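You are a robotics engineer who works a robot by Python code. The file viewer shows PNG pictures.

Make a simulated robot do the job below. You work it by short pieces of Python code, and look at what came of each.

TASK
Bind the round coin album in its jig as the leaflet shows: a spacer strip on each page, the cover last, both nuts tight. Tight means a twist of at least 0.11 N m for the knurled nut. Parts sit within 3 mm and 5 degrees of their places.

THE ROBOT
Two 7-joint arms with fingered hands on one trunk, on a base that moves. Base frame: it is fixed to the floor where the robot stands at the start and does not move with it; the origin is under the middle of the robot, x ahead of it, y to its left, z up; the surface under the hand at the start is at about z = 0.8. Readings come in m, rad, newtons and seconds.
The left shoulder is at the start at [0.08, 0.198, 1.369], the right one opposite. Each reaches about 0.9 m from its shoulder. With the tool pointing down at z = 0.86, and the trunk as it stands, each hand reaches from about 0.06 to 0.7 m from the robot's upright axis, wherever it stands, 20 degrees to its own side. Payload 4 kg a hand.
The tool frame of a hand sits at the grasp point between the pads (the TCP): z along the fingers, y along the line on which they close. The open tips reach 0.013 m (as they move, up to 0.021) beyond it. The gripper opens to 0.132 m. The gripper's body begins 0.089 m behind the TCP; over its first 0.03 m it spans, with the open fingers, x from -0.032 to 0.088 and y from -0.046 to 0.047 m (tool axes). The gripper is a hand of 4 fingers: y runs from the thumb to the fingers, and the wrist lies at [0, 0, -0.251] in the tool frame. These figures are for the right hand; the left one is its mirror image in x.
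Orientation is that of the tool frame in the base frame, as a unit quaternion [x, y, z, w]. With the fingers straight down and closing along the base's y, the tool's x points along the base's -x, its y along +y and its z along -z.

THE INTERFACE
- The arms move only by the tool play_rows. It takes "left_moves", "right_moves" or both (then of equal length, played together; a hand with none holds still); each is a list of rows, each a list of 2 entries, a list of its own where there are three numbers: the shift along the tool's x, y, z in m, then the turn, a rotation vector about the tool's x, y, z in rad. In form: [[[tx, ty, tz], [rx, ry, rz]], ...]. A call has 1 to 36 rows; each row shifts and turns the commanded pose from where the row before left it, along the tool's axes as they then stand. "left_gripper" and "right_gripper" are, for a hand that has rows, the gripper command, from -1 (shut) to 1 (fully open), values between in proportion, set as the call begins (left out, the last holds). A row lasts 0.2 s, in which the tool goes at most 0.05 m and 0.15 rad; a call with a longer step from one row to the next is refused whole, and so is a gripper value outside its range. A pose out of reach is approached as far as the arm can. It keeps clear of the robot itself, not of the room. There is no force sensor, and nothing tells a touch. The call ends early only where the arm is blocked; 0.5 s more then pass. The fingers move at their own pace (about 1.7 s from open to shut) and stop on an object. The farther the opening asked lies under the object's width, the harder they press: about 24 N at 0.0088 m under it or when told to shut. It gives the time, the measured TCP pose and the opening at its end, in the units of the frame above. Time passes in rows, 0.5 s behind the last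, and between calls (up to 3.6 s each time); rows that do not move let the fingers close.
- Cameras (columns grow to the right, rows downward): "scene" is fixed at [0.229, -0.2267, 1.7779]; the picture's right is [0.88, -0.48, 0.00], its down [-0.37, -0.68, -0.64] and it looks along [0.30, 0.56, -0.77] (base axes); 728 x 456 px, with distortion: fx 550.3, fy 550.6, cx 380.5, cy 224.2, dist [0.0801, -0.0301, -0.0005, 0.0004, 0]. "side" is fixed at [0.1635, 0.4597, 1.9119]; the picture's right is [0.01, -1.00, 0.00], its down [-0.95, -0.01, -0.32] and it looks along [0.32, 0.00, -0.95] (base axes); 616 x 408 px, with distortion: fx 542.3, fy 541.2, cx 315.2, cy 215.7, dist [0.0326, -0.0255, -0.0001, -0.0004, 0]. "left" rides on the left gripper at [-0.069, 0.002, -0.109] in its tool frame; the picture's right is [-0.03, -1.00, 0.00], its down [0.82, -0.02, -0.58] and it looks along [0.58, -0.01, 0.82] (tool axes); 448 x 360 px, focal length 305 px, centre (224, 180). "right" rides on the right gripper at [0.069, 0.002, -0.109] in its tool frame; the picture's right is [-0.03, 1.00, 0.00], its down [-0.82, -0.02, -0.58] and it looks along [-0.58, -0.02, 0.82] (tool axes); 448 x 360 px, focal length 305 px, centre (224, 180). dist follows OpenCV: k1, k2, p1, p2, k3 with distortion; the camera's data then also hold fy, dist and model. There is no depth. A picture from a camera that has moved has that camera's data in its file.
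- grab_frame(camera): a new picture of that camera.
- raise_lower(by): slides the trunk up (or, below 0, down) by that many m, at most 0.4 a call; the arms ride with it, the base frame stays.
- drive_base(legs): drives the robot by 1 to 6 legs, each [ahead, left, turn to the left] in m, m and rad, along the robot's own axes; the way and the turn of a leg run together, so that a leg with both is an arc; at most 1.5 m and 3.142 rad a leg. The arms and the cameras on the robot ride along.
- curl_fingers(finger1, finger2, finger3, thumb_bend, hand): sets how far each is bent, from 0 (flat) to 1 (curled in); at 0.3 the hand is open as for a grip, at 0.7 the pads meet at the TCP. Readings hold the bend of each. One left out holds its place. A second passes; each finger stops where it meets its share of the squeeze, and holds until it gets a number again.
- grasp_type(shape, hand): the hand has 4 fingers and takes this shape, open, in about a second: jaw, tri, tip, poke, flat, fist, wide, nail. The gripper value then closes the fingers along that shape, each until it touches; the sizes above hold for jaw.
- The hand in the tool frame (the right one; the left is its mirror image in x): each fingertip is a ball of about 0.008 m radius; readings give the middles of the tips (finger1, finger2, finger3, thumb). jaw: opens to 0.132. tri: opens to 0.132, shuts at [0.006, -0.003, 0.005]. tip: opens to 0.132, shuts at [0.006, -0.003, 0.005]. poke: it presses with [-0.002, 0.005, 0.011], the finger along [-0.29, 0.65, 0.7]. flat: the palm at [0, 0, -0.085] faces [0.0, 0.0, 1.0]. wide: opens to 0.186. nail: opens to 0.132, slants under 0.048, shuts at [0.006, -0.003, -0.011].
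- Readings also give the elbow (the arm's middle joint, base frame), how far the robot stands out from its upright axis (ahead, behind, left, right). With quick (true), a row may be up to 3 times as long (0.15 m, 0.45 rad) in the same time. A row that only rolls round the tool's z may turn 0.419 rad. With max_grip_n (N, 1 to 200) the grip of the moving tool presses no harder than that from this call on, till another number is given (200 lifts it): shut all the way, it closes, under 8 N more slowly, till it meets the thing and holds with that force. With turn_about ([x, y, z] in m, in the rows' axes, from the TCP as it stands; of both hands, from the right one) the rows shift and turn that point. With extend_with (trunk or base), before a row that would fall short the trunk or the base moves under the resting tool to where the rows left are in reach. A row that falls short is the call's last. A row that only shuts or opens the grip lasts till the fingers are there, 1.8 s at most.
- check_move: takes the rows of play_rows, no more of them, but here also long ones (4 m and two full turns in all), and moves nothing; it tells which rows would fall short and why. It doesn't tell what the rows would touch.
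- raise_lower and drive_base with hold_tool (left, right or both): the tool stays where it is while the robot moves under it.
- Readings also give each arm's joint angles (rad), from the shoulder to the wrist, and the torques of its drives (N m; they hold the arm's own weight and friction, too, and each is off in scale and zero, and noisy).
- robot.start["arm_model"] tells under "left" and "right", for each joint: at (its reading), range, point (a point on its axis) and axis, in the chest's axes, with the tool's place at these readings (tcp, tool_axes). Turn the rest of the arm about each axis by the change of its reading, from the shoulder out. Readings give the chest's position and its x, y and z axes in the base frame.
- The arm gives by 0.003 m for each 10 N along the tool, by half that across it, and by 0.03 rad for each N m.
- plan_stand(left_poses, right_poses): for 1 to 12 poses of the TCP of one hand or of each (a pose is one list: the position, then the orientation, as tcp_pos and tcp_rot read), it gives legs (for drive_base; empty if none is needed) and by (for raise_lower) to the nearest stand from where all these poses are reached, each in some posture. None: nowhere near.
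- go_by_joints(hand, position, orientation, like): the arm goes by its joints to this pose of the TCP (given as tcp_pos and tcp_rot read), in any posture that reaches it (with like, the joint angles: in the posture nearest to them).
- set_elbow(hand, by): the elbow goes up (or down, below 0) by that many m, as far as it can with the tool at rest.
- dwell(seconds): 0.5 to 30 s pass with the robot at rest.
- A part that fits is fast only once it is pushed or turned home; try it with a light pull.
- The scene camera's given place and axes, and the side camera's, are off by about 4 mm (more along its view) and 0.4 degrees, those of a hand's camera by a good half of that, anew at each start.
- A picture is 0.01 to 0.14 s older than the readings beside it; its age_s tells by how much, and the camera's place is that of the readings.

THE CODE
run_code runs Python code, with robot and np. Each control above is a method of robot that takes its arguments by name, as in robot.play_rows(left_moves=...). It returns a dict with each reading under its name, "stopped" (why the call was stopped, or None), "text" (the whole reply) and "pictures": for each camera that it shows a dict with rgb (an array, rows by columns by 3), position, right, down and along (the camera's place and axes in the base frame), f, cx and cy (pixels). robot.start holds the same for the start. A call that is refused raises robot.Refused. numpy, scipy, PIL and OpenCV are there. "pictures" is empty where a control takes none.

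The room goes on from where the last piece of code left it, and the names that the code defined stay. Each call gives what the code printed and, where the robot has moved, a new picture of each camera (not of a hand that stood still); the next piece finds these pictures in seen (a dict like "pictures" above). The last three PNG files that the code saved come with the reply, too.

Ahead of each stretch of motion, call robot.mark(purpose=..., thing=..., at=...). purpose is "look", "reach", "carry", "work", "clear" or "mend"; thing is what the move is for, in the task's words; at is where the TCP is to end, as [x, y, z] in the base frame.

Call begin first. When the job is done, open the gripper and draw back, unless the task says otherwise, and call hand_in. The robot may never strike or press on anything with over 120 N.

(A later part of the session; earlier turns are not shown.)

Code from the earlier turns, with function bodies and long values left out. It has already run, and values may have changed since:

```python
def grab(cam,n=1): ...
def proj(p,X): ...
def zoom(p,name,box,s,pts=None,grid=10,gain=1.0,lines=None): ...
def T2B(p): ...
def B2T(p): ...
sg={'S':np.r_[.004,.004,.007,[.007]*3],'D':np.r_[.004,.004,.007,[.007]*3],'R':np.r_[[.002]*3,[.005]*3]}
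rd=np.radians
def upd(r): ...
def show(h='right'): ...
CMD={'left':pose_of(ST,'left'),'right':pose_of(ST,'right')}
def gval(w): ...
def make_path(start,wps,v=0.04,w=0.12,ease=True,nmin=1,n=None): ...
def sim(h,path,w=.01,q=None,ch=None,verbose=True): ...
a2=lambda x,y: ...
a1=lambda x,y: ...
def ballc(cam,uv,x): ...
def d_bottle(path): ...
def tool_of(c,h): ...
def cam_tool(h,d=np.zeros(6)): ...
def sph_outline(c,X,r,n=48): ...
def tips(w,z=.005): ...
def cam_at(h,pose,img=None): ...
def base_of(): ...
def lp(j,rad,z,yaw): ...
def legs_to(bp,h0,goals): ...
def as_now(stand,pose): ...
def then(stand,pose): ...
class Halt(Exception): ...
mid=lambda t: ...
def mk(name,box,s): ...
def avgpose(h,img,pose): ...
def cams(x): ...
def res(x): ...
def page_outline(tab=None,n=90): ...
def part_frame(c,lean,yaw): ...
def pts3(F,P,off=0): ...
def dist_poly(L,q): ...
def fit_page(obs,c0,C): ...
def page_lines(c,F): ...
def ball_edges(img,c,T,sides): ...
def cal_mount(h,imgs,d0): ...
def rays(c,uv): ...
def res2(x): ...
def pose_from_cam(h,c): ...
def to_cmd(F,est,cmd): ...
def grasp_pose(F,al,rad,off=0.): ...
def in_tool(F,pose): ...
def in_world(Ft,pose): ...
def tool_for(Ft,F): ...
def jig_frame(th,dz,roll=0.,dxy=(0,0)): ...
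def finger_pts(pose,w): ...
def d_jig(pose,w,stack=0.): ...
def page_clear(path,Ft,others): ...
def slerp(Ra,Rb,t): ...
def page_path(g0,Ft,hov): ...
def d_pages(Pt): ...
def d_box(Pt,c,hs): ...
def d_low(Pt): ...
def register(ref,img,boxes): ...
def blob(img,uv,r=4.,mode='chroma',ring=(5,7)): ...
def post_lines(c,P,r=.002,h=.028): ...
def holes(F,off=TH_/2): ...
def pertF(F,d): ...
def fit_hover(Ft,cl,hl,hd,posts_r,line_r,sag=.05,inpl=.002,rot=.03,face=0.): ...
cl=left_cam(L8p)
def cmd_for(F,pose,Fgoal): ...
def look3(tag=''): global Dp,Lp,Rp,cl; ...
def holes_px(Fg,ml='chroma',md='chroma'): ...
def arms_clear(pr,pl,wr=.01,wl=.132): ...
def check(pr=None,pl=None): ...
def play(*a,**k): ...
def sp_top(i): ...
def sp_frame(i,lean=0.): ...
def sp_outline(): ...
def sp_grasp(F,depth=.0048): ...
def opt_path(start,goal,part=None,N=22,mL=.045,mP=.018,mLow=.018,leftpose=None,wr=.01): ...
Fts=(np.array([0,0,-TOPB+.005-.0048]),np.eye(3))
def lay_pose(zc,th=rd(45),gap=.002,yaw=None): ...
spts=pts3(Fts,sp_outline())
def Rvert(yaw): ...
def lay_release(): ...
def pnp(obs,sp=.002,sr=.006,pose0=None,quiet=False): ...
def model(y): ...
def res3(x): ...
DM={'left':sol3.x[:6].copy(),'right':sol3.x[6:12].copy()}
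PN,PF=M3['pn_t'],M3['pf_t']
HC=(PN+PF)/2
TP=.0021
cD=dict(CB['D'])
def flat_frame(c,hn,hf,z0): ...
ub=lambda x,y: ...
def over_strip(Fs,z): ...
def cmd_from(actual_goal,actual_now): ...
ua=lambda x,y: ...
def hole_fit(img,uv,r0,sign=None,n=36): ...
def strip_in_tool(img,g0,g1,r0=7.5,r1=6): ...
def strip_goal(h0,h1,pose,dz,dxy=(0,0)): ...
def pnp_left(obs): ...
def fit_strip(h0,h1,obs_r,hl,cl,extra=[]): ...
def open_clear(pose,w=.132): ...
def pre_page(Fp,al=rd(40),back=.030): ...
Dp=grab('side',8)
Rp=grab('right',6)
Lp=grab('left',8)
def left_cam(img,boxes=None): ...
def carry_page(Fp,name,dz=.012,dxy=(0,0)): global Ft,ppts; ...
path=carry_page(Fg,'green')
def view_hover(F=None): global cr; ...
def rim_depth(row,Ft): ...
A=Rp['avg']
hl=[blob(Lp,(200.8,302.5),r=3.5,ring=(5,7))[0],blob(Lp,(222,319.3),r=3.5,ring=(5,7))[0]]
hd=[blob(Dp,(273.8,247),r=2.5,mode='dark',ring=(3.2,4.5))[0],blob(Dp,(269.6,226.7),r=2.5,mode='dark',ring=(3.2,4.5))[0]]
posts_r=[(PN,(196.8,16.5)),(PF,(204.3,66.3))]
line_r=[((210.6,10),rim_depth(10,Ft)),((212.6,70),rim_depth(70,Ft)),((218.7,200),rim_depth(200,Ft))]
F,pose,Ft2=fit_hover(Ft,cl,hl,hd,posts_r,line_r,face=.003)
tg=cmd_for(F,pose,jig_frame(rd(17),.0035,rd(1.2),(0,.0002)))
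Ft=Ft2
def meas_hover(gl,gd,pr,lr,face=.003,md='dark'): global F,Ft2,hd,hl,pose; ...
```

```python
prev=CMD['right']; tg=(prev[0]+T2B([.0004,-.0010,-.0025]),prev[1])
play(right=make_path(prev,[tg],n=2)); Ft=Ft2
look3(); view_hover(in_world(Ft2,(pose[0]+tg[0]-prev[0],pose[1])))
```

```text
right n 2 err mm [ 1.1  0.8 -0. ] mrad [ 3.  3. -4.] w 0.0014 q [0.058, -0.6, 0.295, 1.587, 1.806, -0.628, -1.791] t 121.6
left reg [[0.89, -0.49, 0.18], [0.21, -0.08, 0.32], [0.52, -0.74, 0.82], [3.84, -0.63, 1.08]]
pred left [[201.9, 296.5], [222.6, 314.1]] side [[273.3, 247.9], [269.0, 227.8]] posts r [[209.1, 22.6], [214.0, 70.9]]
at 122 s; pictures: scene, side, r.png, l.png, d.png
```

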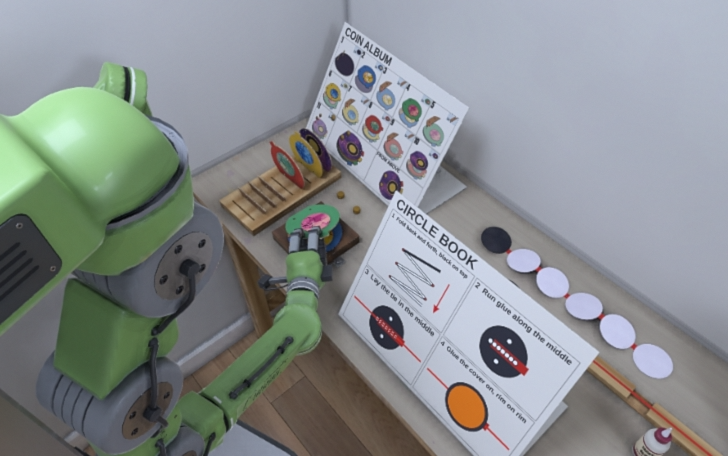

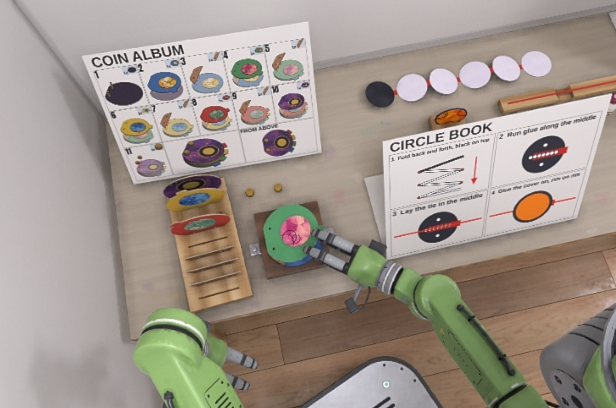

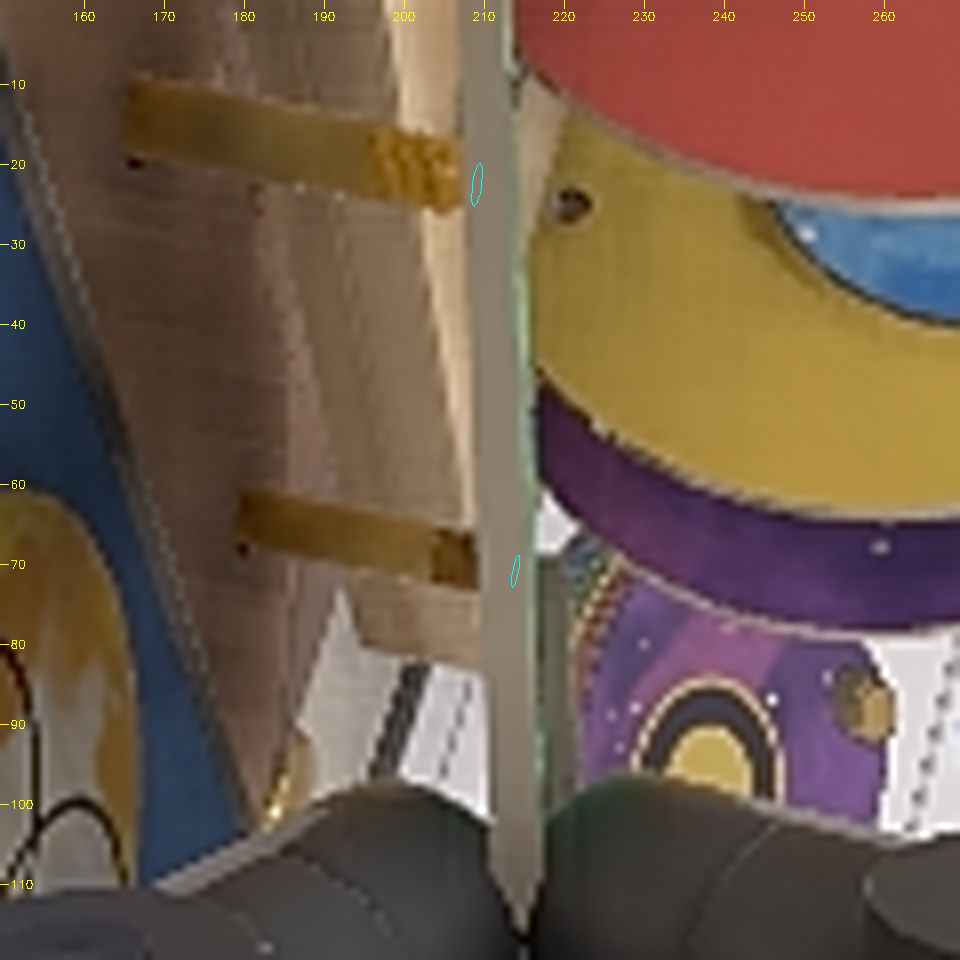

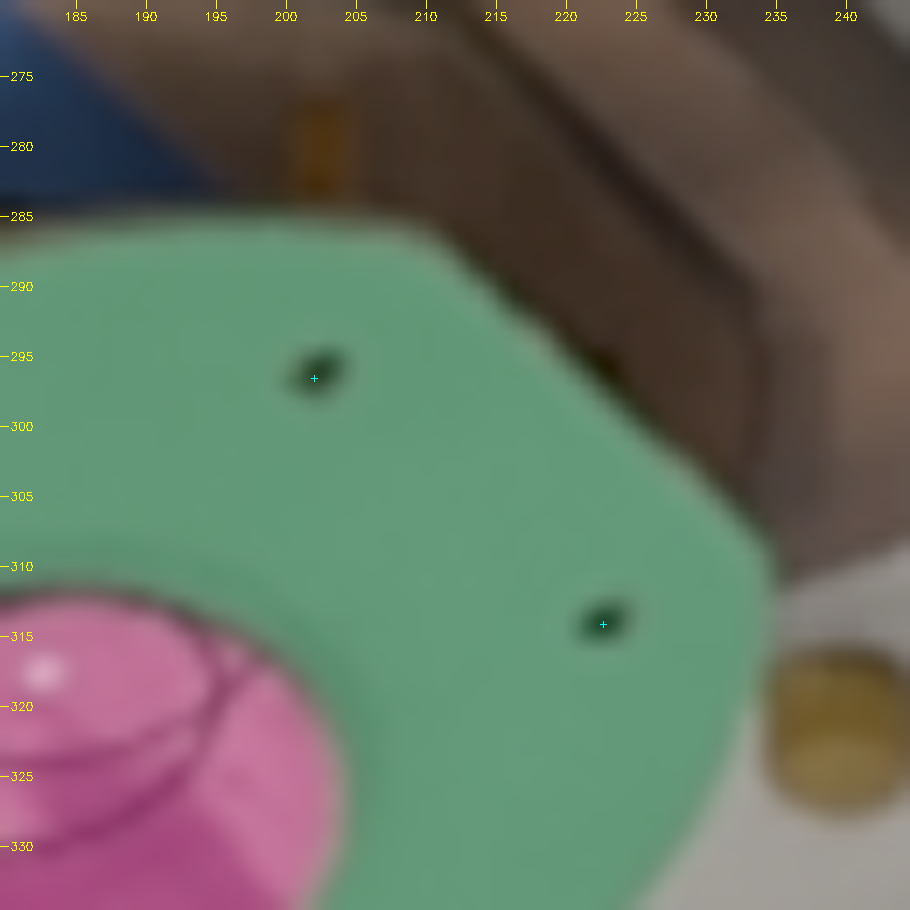

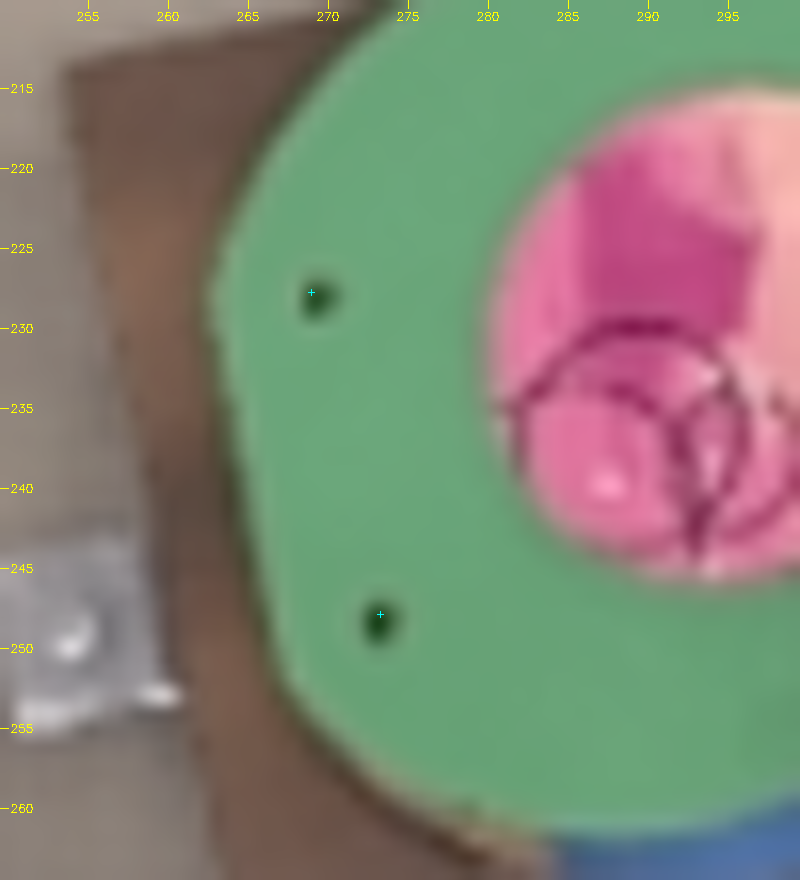

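```python
meas_hover([(202.3,296.2),(222.7,314)],[(273.3,248.3),(269.4,228.1)],[(207.7,21.6),(213,70.7)],[210.6,212.6,218.7])
e=B2T(holes(F,0).mean(0)-HC); print(e)
if np.hypot(e[0],e[1])<.0009:
    prev=CMD['right']; d=T2B([-e[0]*.5,-e[1]*.5,0])
    play(right=[(prev[0]+d-[0,0,k],prev[1]) for k in(.0015,.003,.005)]); Ft=Ft2
    look3(); view_hover(in_world(Ft2,(pose[0]+CMD['right'][0]-prev[0],pose[1])))
```

```text
hl [array([202.3012, 296.2213]), array([223.1356, 313.821 ])] hd [array([273.2819, 248.4332]), array([269.4222, 228.2042])]
fit [ 0.4  0.  -0.2] [ 0.1 -0.2  0.1] tool [0.8 0.3 0.6] [0. 0. 0.] res [-0.9 -0.3 -1.1 -1.4 -2.2 -0.3 -2.6 -0.7  0.2  0.4 -0.1 -0.5  0.1  0.1 -0.  -0.3]
holes - tips mm [-0.5   0.67  2.54] [-0.45  0.49  1.62] tilt 17.0 roll 1.4
[-0.0005  0.0006  0.0021]
right n 3 err mm [ 2.3 -1.5  1. ] mrad [ 3.  3. -4.] w 0.0015 q [0.065, -0.588, 0.283, 1.573, 1.826, -0.637, -1.81] t 122.5
left reg [[0.68, -0.43, 0.19], [0.19, -0.09, 0.32], [0.39, -0.63, 0.91], [1.38, -0.22, 1.09]]
pred left [[202.1, 292.5], [222.4, 310.1]] side [[273.4, 248.6], [269.2, 228.6]] posts r [[218.1, 23.6], [221.2, 71.9]]
at 123 s; pictures: scene, right, side, r.png, l.png, d.png
```

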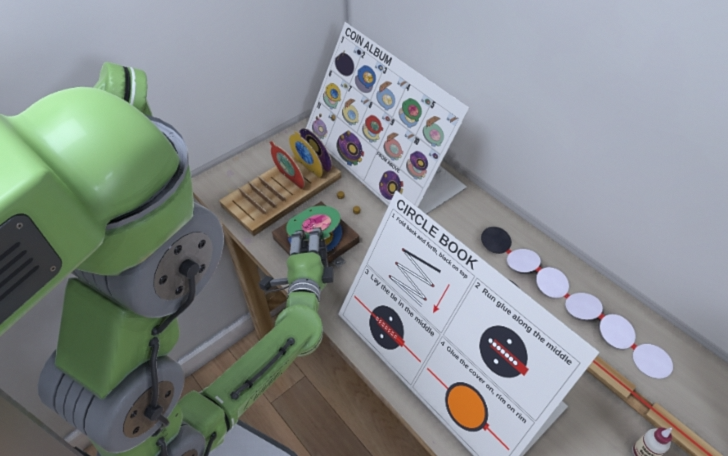

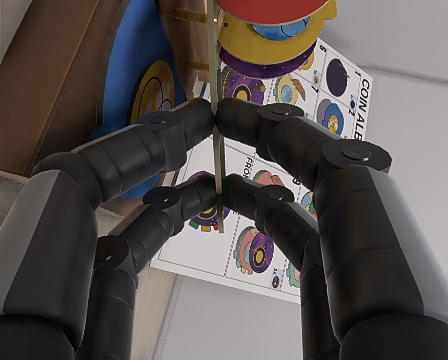

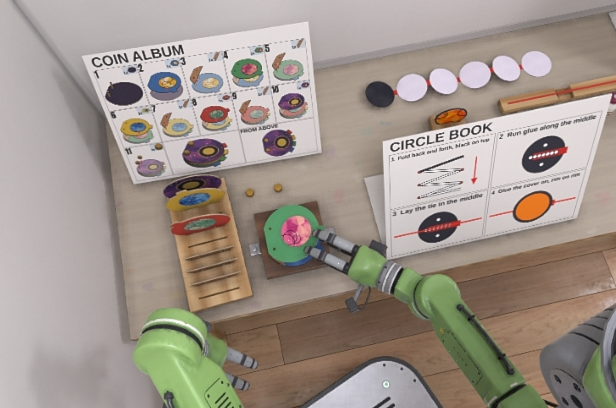

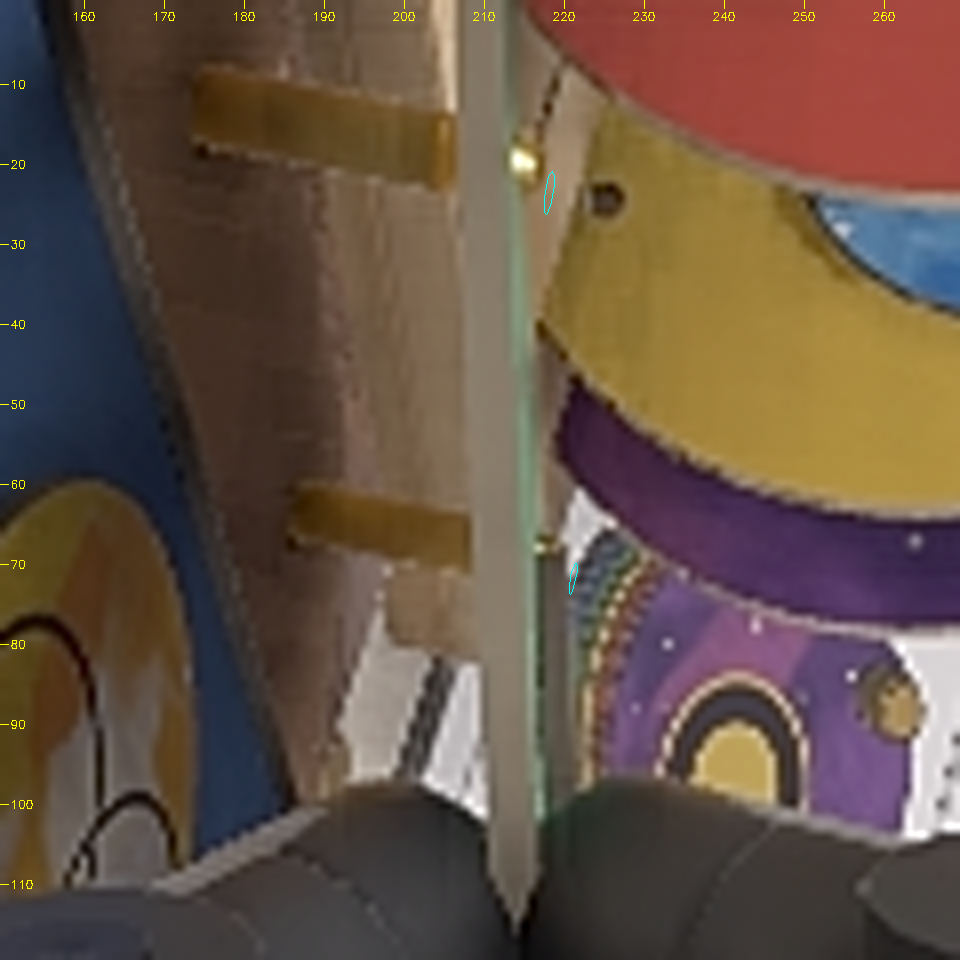

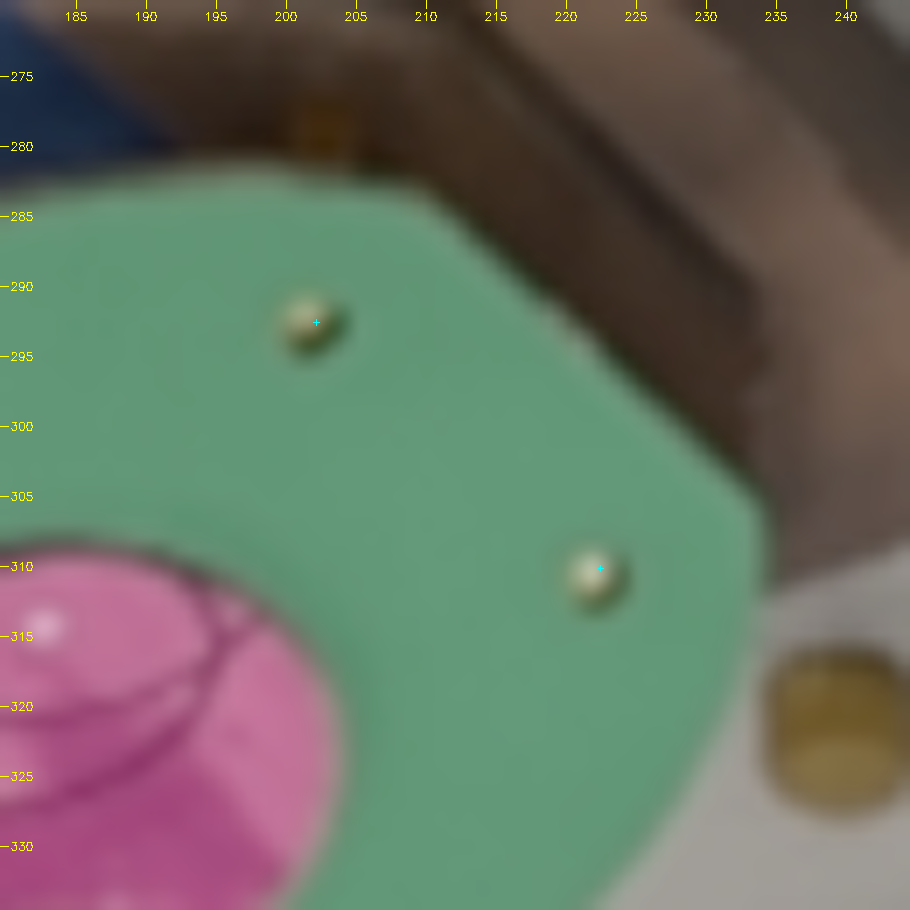

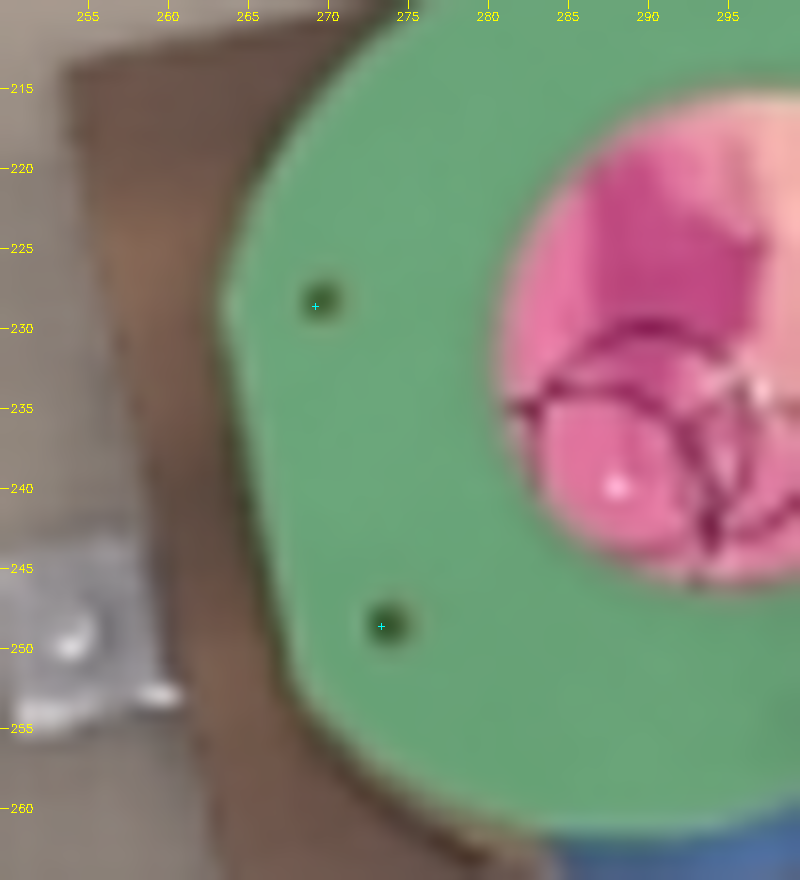

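```python
print(blob(Dp,(273.7,248.5),r=2.5,mode='dark',ring=(3.2,4.5)),blob(Dp,(269.6,228.3),r=2.5,mode='dark',ring=(3.2,4.5)))
cD=dict(cD); cD['cx']+=.25
p,R=CMD['right']; zt=R[:,2]; hz=zt*[1,1,0]; hz/=np.linalg.norm(hz)
dn=[(p-[0,0,k],R) for k in(.002,.0045)]
p2=dn[-1][0]; bk=[(p2,R)]*2+[(p2-hz*k,R) for k in(.003,.007,.012,.017,.022)]
print([round(d_jig(q,.010,.0035),4) for q in dn+bk])
if check(dn+bk):
    play(right=dn)
    robot.mark(purpose='clear',thing='green page',at=bk[-1][0].tolist())
    play(right=bk,rg=gval(.010),max_grip_n=30); show()
    look3(); Sp=grab('scene',4)
    zoom(Lp,'l.png',(100,220,280,345),6,grid=10,gain=1.3); zoom(Rp,'r.png',(0,0,448,360),2,grid=50); zoom(Dp,'d.png',(245,190,345,285),9)
```

```text
(array([273.7927, 248.5709]), 2.861128884777341) (array([269.6312, 228.3026]), 2.2651056582757185)
[np.float64(0.0056), np.float64(0.0032), np.float64(0.0032), np.float64(0.0032), np.float64(0.004), np.float64(0.0049), np.float64(0.0062), np.float64(0.0072), np.float64(0.0086)]
every row is in reach
right n 2 err mm [1.  0.5 0.2] mrad [ 4.  5. -4.] w 0.0015 q [0.065, -0.576, 0.271, 1.562, 1.845, -0.639, -1.833] t 123.4
right n 7 err mm [0.  0.6 0.6] mrad [ 4.  2. -4.] w 0.0098 q [0.138, -0.621, 0.26, 1.597, 1.866, -0.723, -1.833] t 126.0
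right t 126.0 tcp [0.5344 0.3256 0.8721] z [ 0.654  0.727 -0.209] x [-0.756  0.634 -0.161] w 0.0098 q [0.138, -0.621, 0.26, 1.597, 1.866, -0.723, -1.833]
left reg [[0.92, -0.47, 0.16], [0.28, -0.05, 0.31], [0.51, -0.77, 0.84], [0.49, -0.15, 1.1]]
at 126 s; pictures: scene, right, side, l.png, r.png, d.png
```

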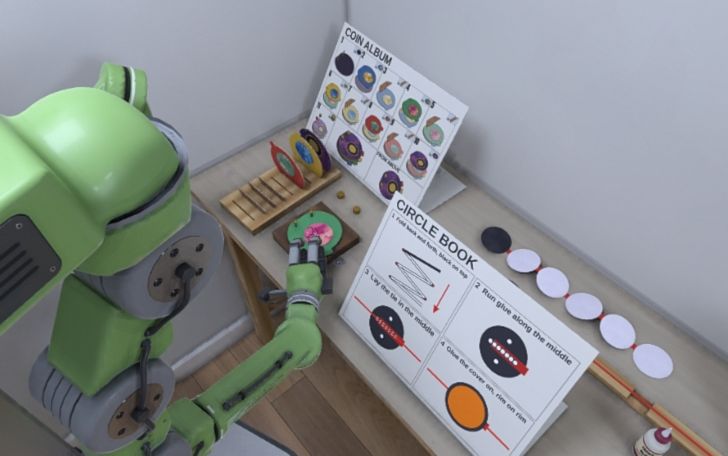

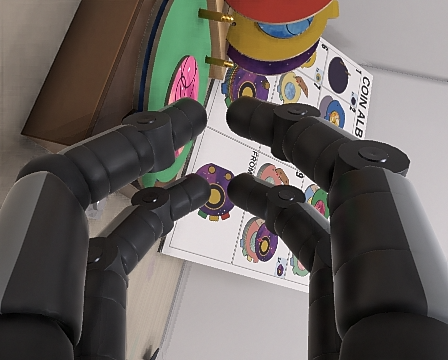

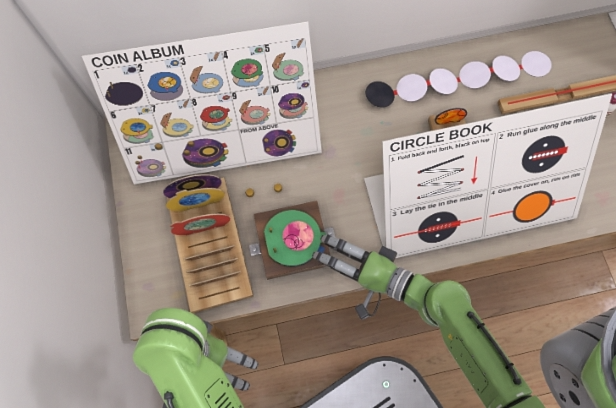

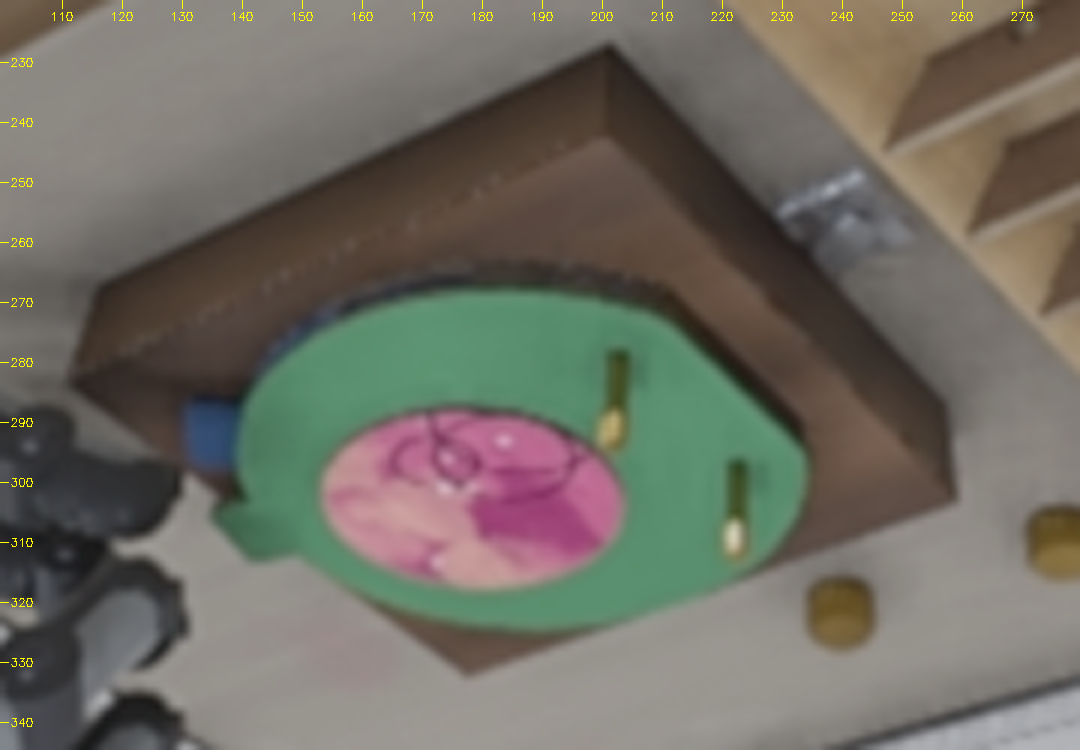

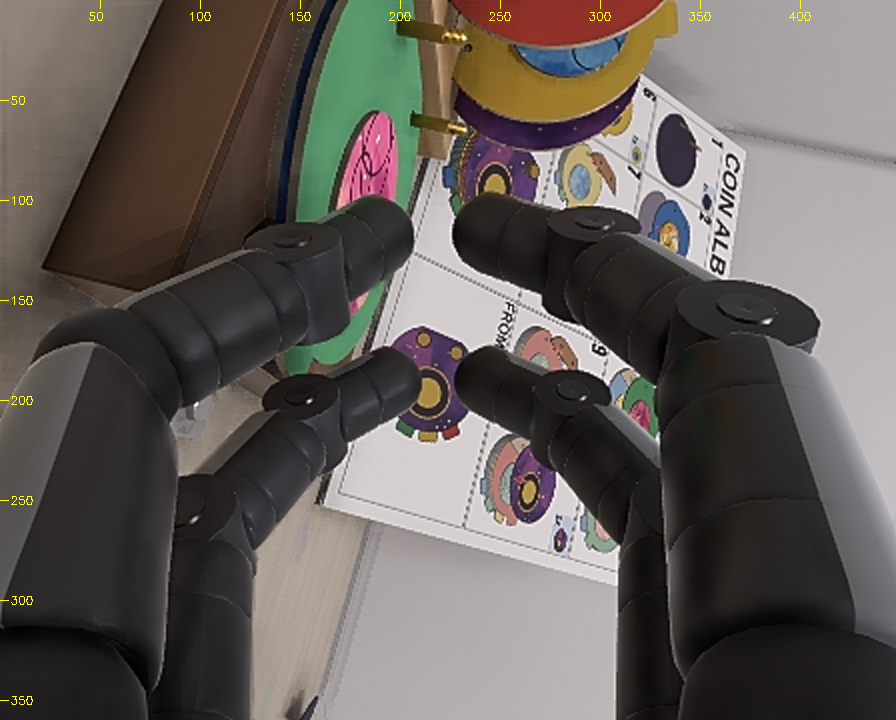

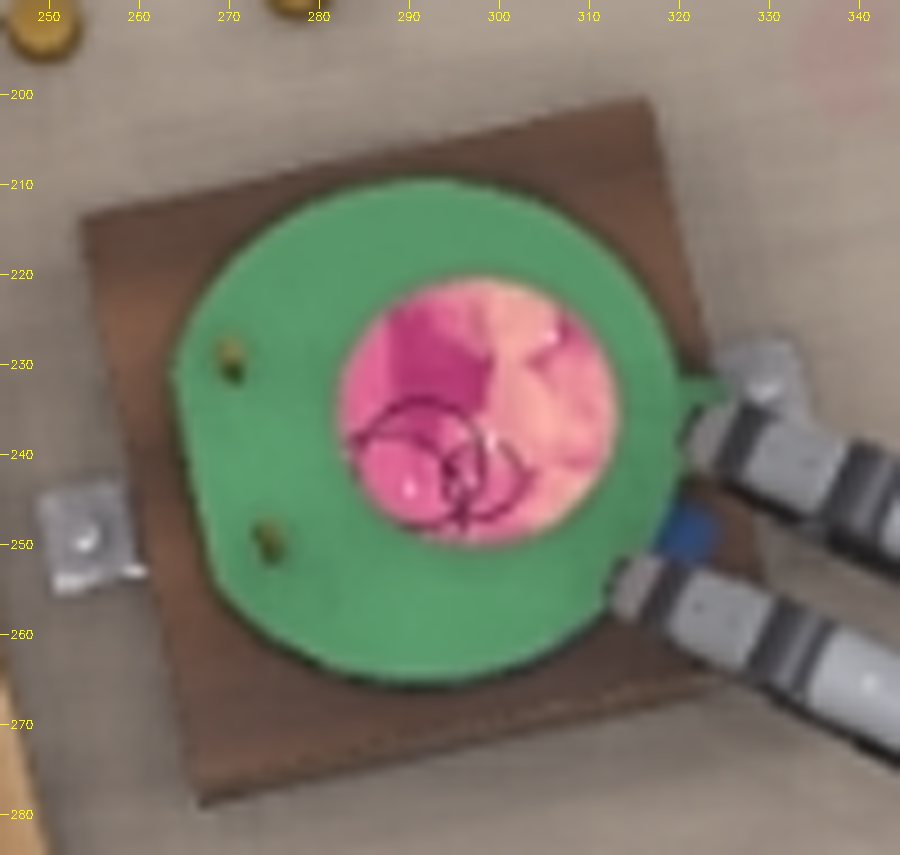

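```python
ZC=.830+2*TP
def reach_spacer(i):
    global Fs0,sg
    Fs0=sp_frame(i); sg=sp_grasp(Fs0); sg=(sg[0]+sg[1]@[.0013,.0007,0],sg[1]); pre=(sg[0]+[0,0,.028],sg[1])
    pa=opt_path(CMD['right'],pre,mLow=.02); return make_path(CMD['right'],pa,v=.03,w=.125)
path=reach_spacer(1); print(len(path)); print(np.round([B2T(q[0]) for q in path],3))
ok=check(path); m=arms_clear(path,[CMD['left']])
```

```text
short [ 0.     -0.0435  0.0001 -0.0315  0.    ] min [ 0.041  0.061 -0.007  0.072  0.008]
21
[[0.536 0.336 0.877]
 [0.537 0.357 0.886]
 [0.538 0.376 0.891]
 [0.538 0.392 0.895]
 [0.538 0.407 0.897]
 [0.538 0.42  0.898]
 [0.537 0.433 0.898]
 [0.537 0.444 0.898]
 [0.536 0.455 0.897]
 [0.536 0.465 0.896]
 [0.535 0.474 0.895]
 [0.535 0.483 0.893]
 [0.535 0.491 0.892]
 [0.535 0.5   0.89 ]
 [0.534 0.508 0.888]
 [0.535 0.515 0.886]
 [0.535 0.523 0.883]
 [0.535 0.531 0.879]
 [0.535 0.538 0.875]
 [0.536 0.546 0.87 ]
 [0.536 0.55  0.867]]
every row is in reach
right rows 21 ik err 0.0000 leaflet clr 0.047 q end [-0.6   0.51  0.43  0.64  0.63 -1.93 -1.61] qmin [-0.6  -0.61  0.29  0.64  0.63 -1.94 -1.78] qmax [ 0.11  0.51  0.74  1.6   1.78 -0.74 -1.1 ]
arm to arm 0.065 left q [-0.03 -0.88  1.51  1.28  2.2   2.45 -0.28]
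at 126 s; pictures: scene, side
```

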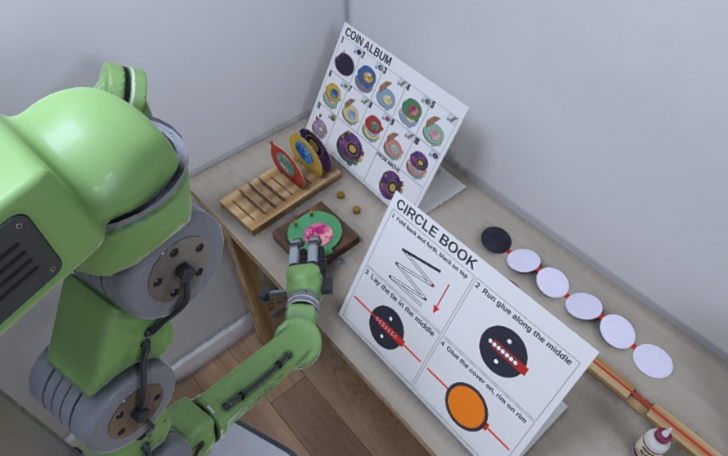

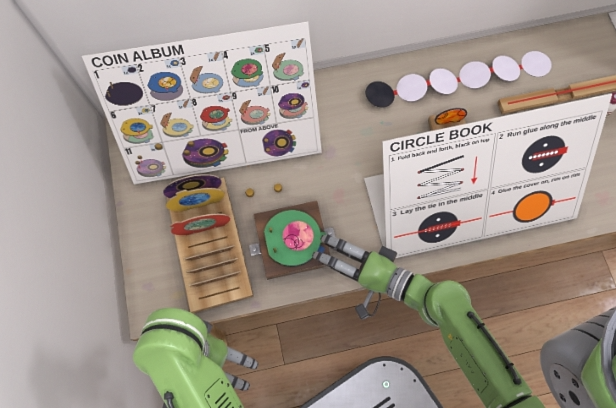

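```python
def reach_spacer(i):
    global Fs0,sg
    Fs0=sp_frame(i); sg=sp_grasp(Fs0); sg=(sg[0]+sg[1]@[.0013,.0007,0],sg[1]); pre=(sg[0]+[0,0,.028],sg[1])
    s0=(CMD['right'][0]+T2B([.001,.003,.012]),CMD['right'][1])
    pa=opt_path(s0,pre,mLow=.02); return make_path(CMD['right'],[s0]+pa,v=.03,w=.125)
path=reach_spacer(1); print(len(path),[round(d_jig(q,.010,ZC-.827),4) for q in path[:8]])
if check(path) and min(d_jig(q,.010,ZC-.827) for q in path[:8])>.007:
    robot.mark(purpose='reach',thing='spacer strip',at=sg[0].tolist())
    play(right=path); show()
    Rp=grab('right',6); c=cam_at('right',CMD['right'])
    zoom(Rp,'r.png',(130,0,310,240),4,grid=10,gain=1.3,lines=[proj(c,pts3(Fs0,sp_outline(),o)) for o in(-.001,.001)])
```

```text
short [-0.0011 -0.0435  0.0001 -0.0315  0.    ] min [0.046 0.061 0.003 0.072 0.008]
21 [np.float64(0.0203), np.float64(0.0254), np.float64(0.0266), np.float64(0.0284), np.float64(0.0297), np.float64(0.0305), np.float64(0.031), np.float64(0.0318)]
every row is in reach
right n 21 err mm [2.  0.6 1.3] mrad [ 6. -1. -1.] w 0.0119 q [-0.602, 0.471, 0.454, 0.688, 0.644, -1.962, -1.599] t 131.3
right t 131.3 tcp [0.538  0.5508 0.8679] z [ 0.001  0.006 -1.   ] x [ 0.042 -0.999 -0.006] w 0.0119 q [-0.602, 0.471, 0.454, 0.688, 0.644, -1.962, -1.599]
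at 131 s; pictures: scene, right, side, r.png
```

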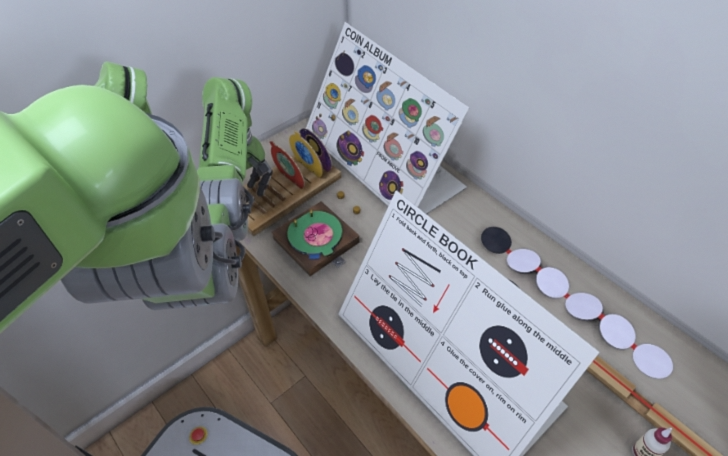

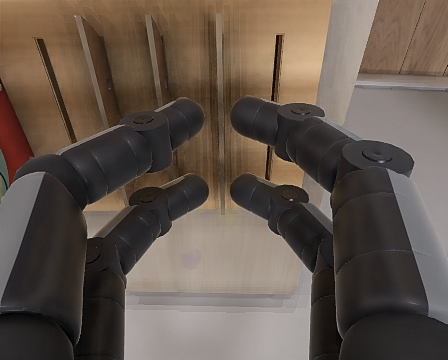

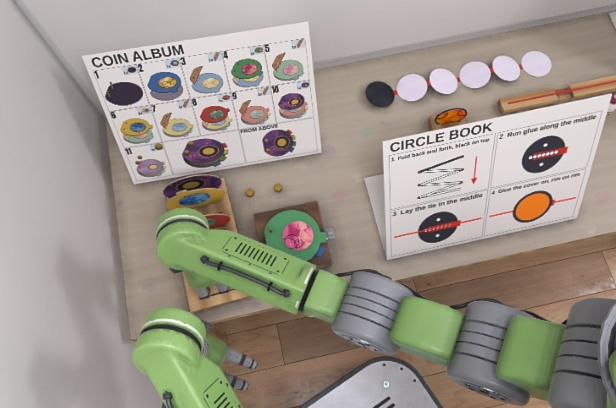

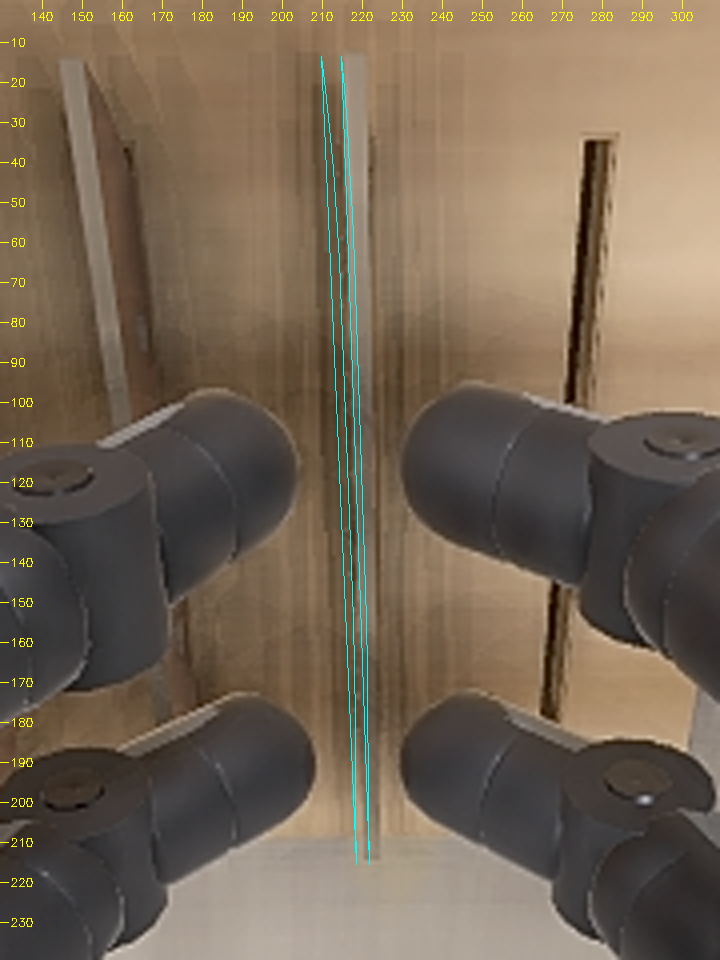

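```python
sg=(sg[0]+sg[1]@[0,.0008,0],sg[1])
play(right=make_path(CMD['right'],[sg],v=.007),rg=gval(.007),max_grip_n=30)
play(right=[sg]*3,rg=-1,max_grip_n=12); show()
Rp=grab('right',6); c=cam_at('right',CMD['right'])
zoom(Rp,'r.png',(120,0,320,260),3.5,grid=10,gain=1.3,lines=[proj(c,pts3(in_world(Fts,CMD['right']),sp_outline(),o)) for o in(-.001,.001)])
print(Fts)
```

```text
right n 6 err mm [0.6 0.4 0.7] mrad [ 6. -1. -1.] w 0.0063 q [-0.604, 0.513, 0.367, 0.649, 0.588, -1.847, -1.653] t 132.8
right n 3 err mm [0.8 0.  0.8] mrad [ 6. -1. -1.] w 0.0 q [-0.604, 0.51, 0.37, 0.653, 0.586, -1.848, -1.653] t 134.7
right t 134.7 tcp [0.536  0.5502 0.8394] z [ 0.001  0.006 -1.   ] x [ 0.042 -0.999 -0.006] w 0.0 q [-0.604, 0.51, 0.37, 0.653, 0.586, -1.848, -1.653]
(array([ 0.    ,  0.    , -0.0261]), array([[1., 0., 0.],
       [0., 1., 0.],
       [0., 0., 1.]]))
at 135 s; pictures: scene, right, side, r.png
```

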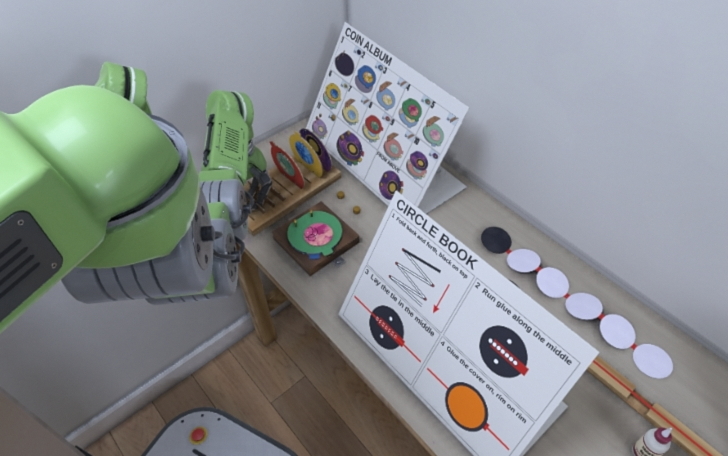

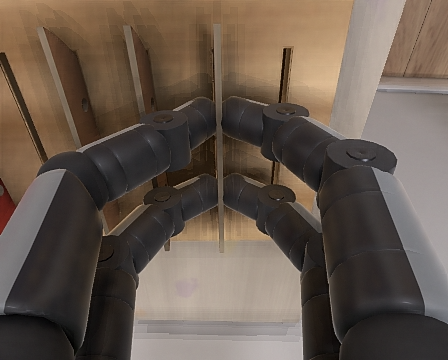

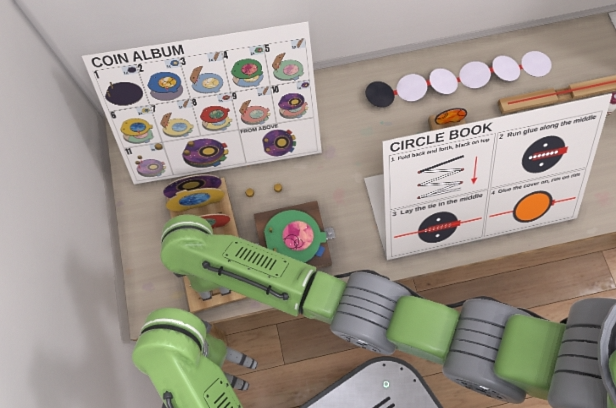

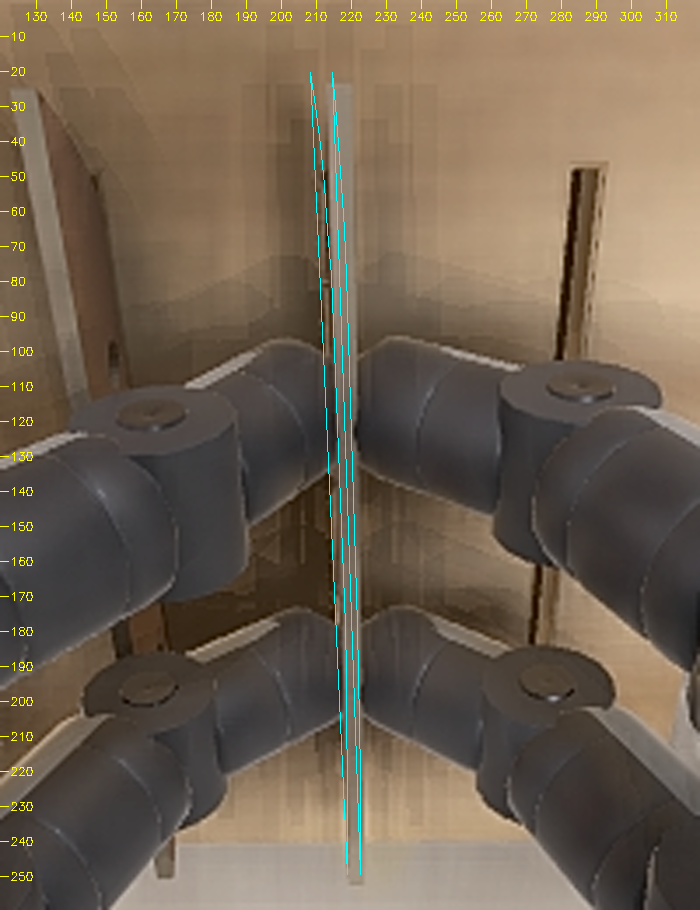

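```python
def lay_spacer():
    p,R=CMD['right']; up=[(p+[0,0,d],R) for d in(.006,.018,.036)]
    lay=lay_pose(ZC,rd(47)); above=(lay[0]+[0,0,.012],lay[1])
    pa=opt_path(up[-1],above,spts,mLow=.018)
    return up+make_path(up[-1],pa,v=.03,w=.125)+[(lay[0]+[0,0,d],lay[1]) for d in(.006,.002,0)]
path=lay_spacer(); print(len(path)); print(np.round([B2T(q[0]) for q in path],3)); print([round(d_jig(q,.002,ZC-.827),4) for q in path[-6:]])
ok=check(path); m=arms_clear(path,[CMD['left']])
if ok and m[0]>.04 and m[1]>.03:
    robot.mark(purpose='carry',thing='spacer strip',at=path[-1][0].tolist())
    play(right=path); show(); Rp=grab('right',4); Lp=grab('left',8)
    zoom(Lp,'l.png',(100,220,280,345),6,grid=10,gain=1.3); zoom(Rp,'r.png',(60,0,380,280),3,grid=20,gain=1.2)
```

```text
short [-0.0018 -0.0307  0.0001 -0.0296 -0.027 ] min [0.047 0.049 0.004 0.07  0.052]
25
[[0.535 0.55  0.845]
 [0.535 0.55  0.857]
 [0.535 0.55  0.875]
 [0.536 0.545 0.878]
 [0.537 0.535 0.884]
 [0.539 0.527 0.888]
 [0.54  0.518 0.89 ]
 [0.542 0.51  0.892]
 [0.543 0.502 0.893]
 [0.545 0.493 0.893]
 [0.547 0.484 0.893]
 [0.549 0.474 0.894]
 [0.551 0.464 0.894]
 [0.553 0.453 0.894]
 [0.556 0.441 0.894]
 [0.559 0.429 0.893]
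 [0.563 0.416 0.893]
 [0.567 0.403 0.891]
 [0.571 0.391 0.887]
 [0.576 0.38  0.882]
 [0.582 0.37  0.874]
 [0.585 0.366 0.869]
 [0.585 0.366 0.863]
 [0.585 0.366 0.859]
 [0.585 0.366 0.857]]
[np.float64(0.029), np.float64(0.0209), np.float64(0.0157), np.float64(0.0097), np.float64(0.0057), np.float64(0.0037)]
every row is in reach
right rows 25 ik err 0.0001 leaflet clr 0.042 q end [ 0.02 -0.48  0.76  1.33  0.96 -1.32 -0.59] qmin [-0.61 -0.5   0.37  0.65  0.59 -2.03 -1.64] qmax [ 0.02  0.52  0.87  1.35  0.97 -1.32 -0.55]
arm to arm 0.064 left q [-0.04 -0.89  1.5   1.29  2.2   2.45 -0.27]
right n 25 err mm [ 2.1 -0.5  1.4] mrad [ 1. -4. -3.] w 0.0 q [0.019, -0.494, 0.784, 1.328, 0.962, -1.326, -0.579] t 140.7
right t 140.7 tcp [0.5868 0.3656 0.8584] z [ 0.282  0.623 -0.73 ] x [-0.912  0.41  -0.003] w 0.0 q [0.019, -0.494, 0.784, 1.328, 0.962, -1.326, -0.579]
at 141 s; pictures: scene, right, side, l.png, r.png
```

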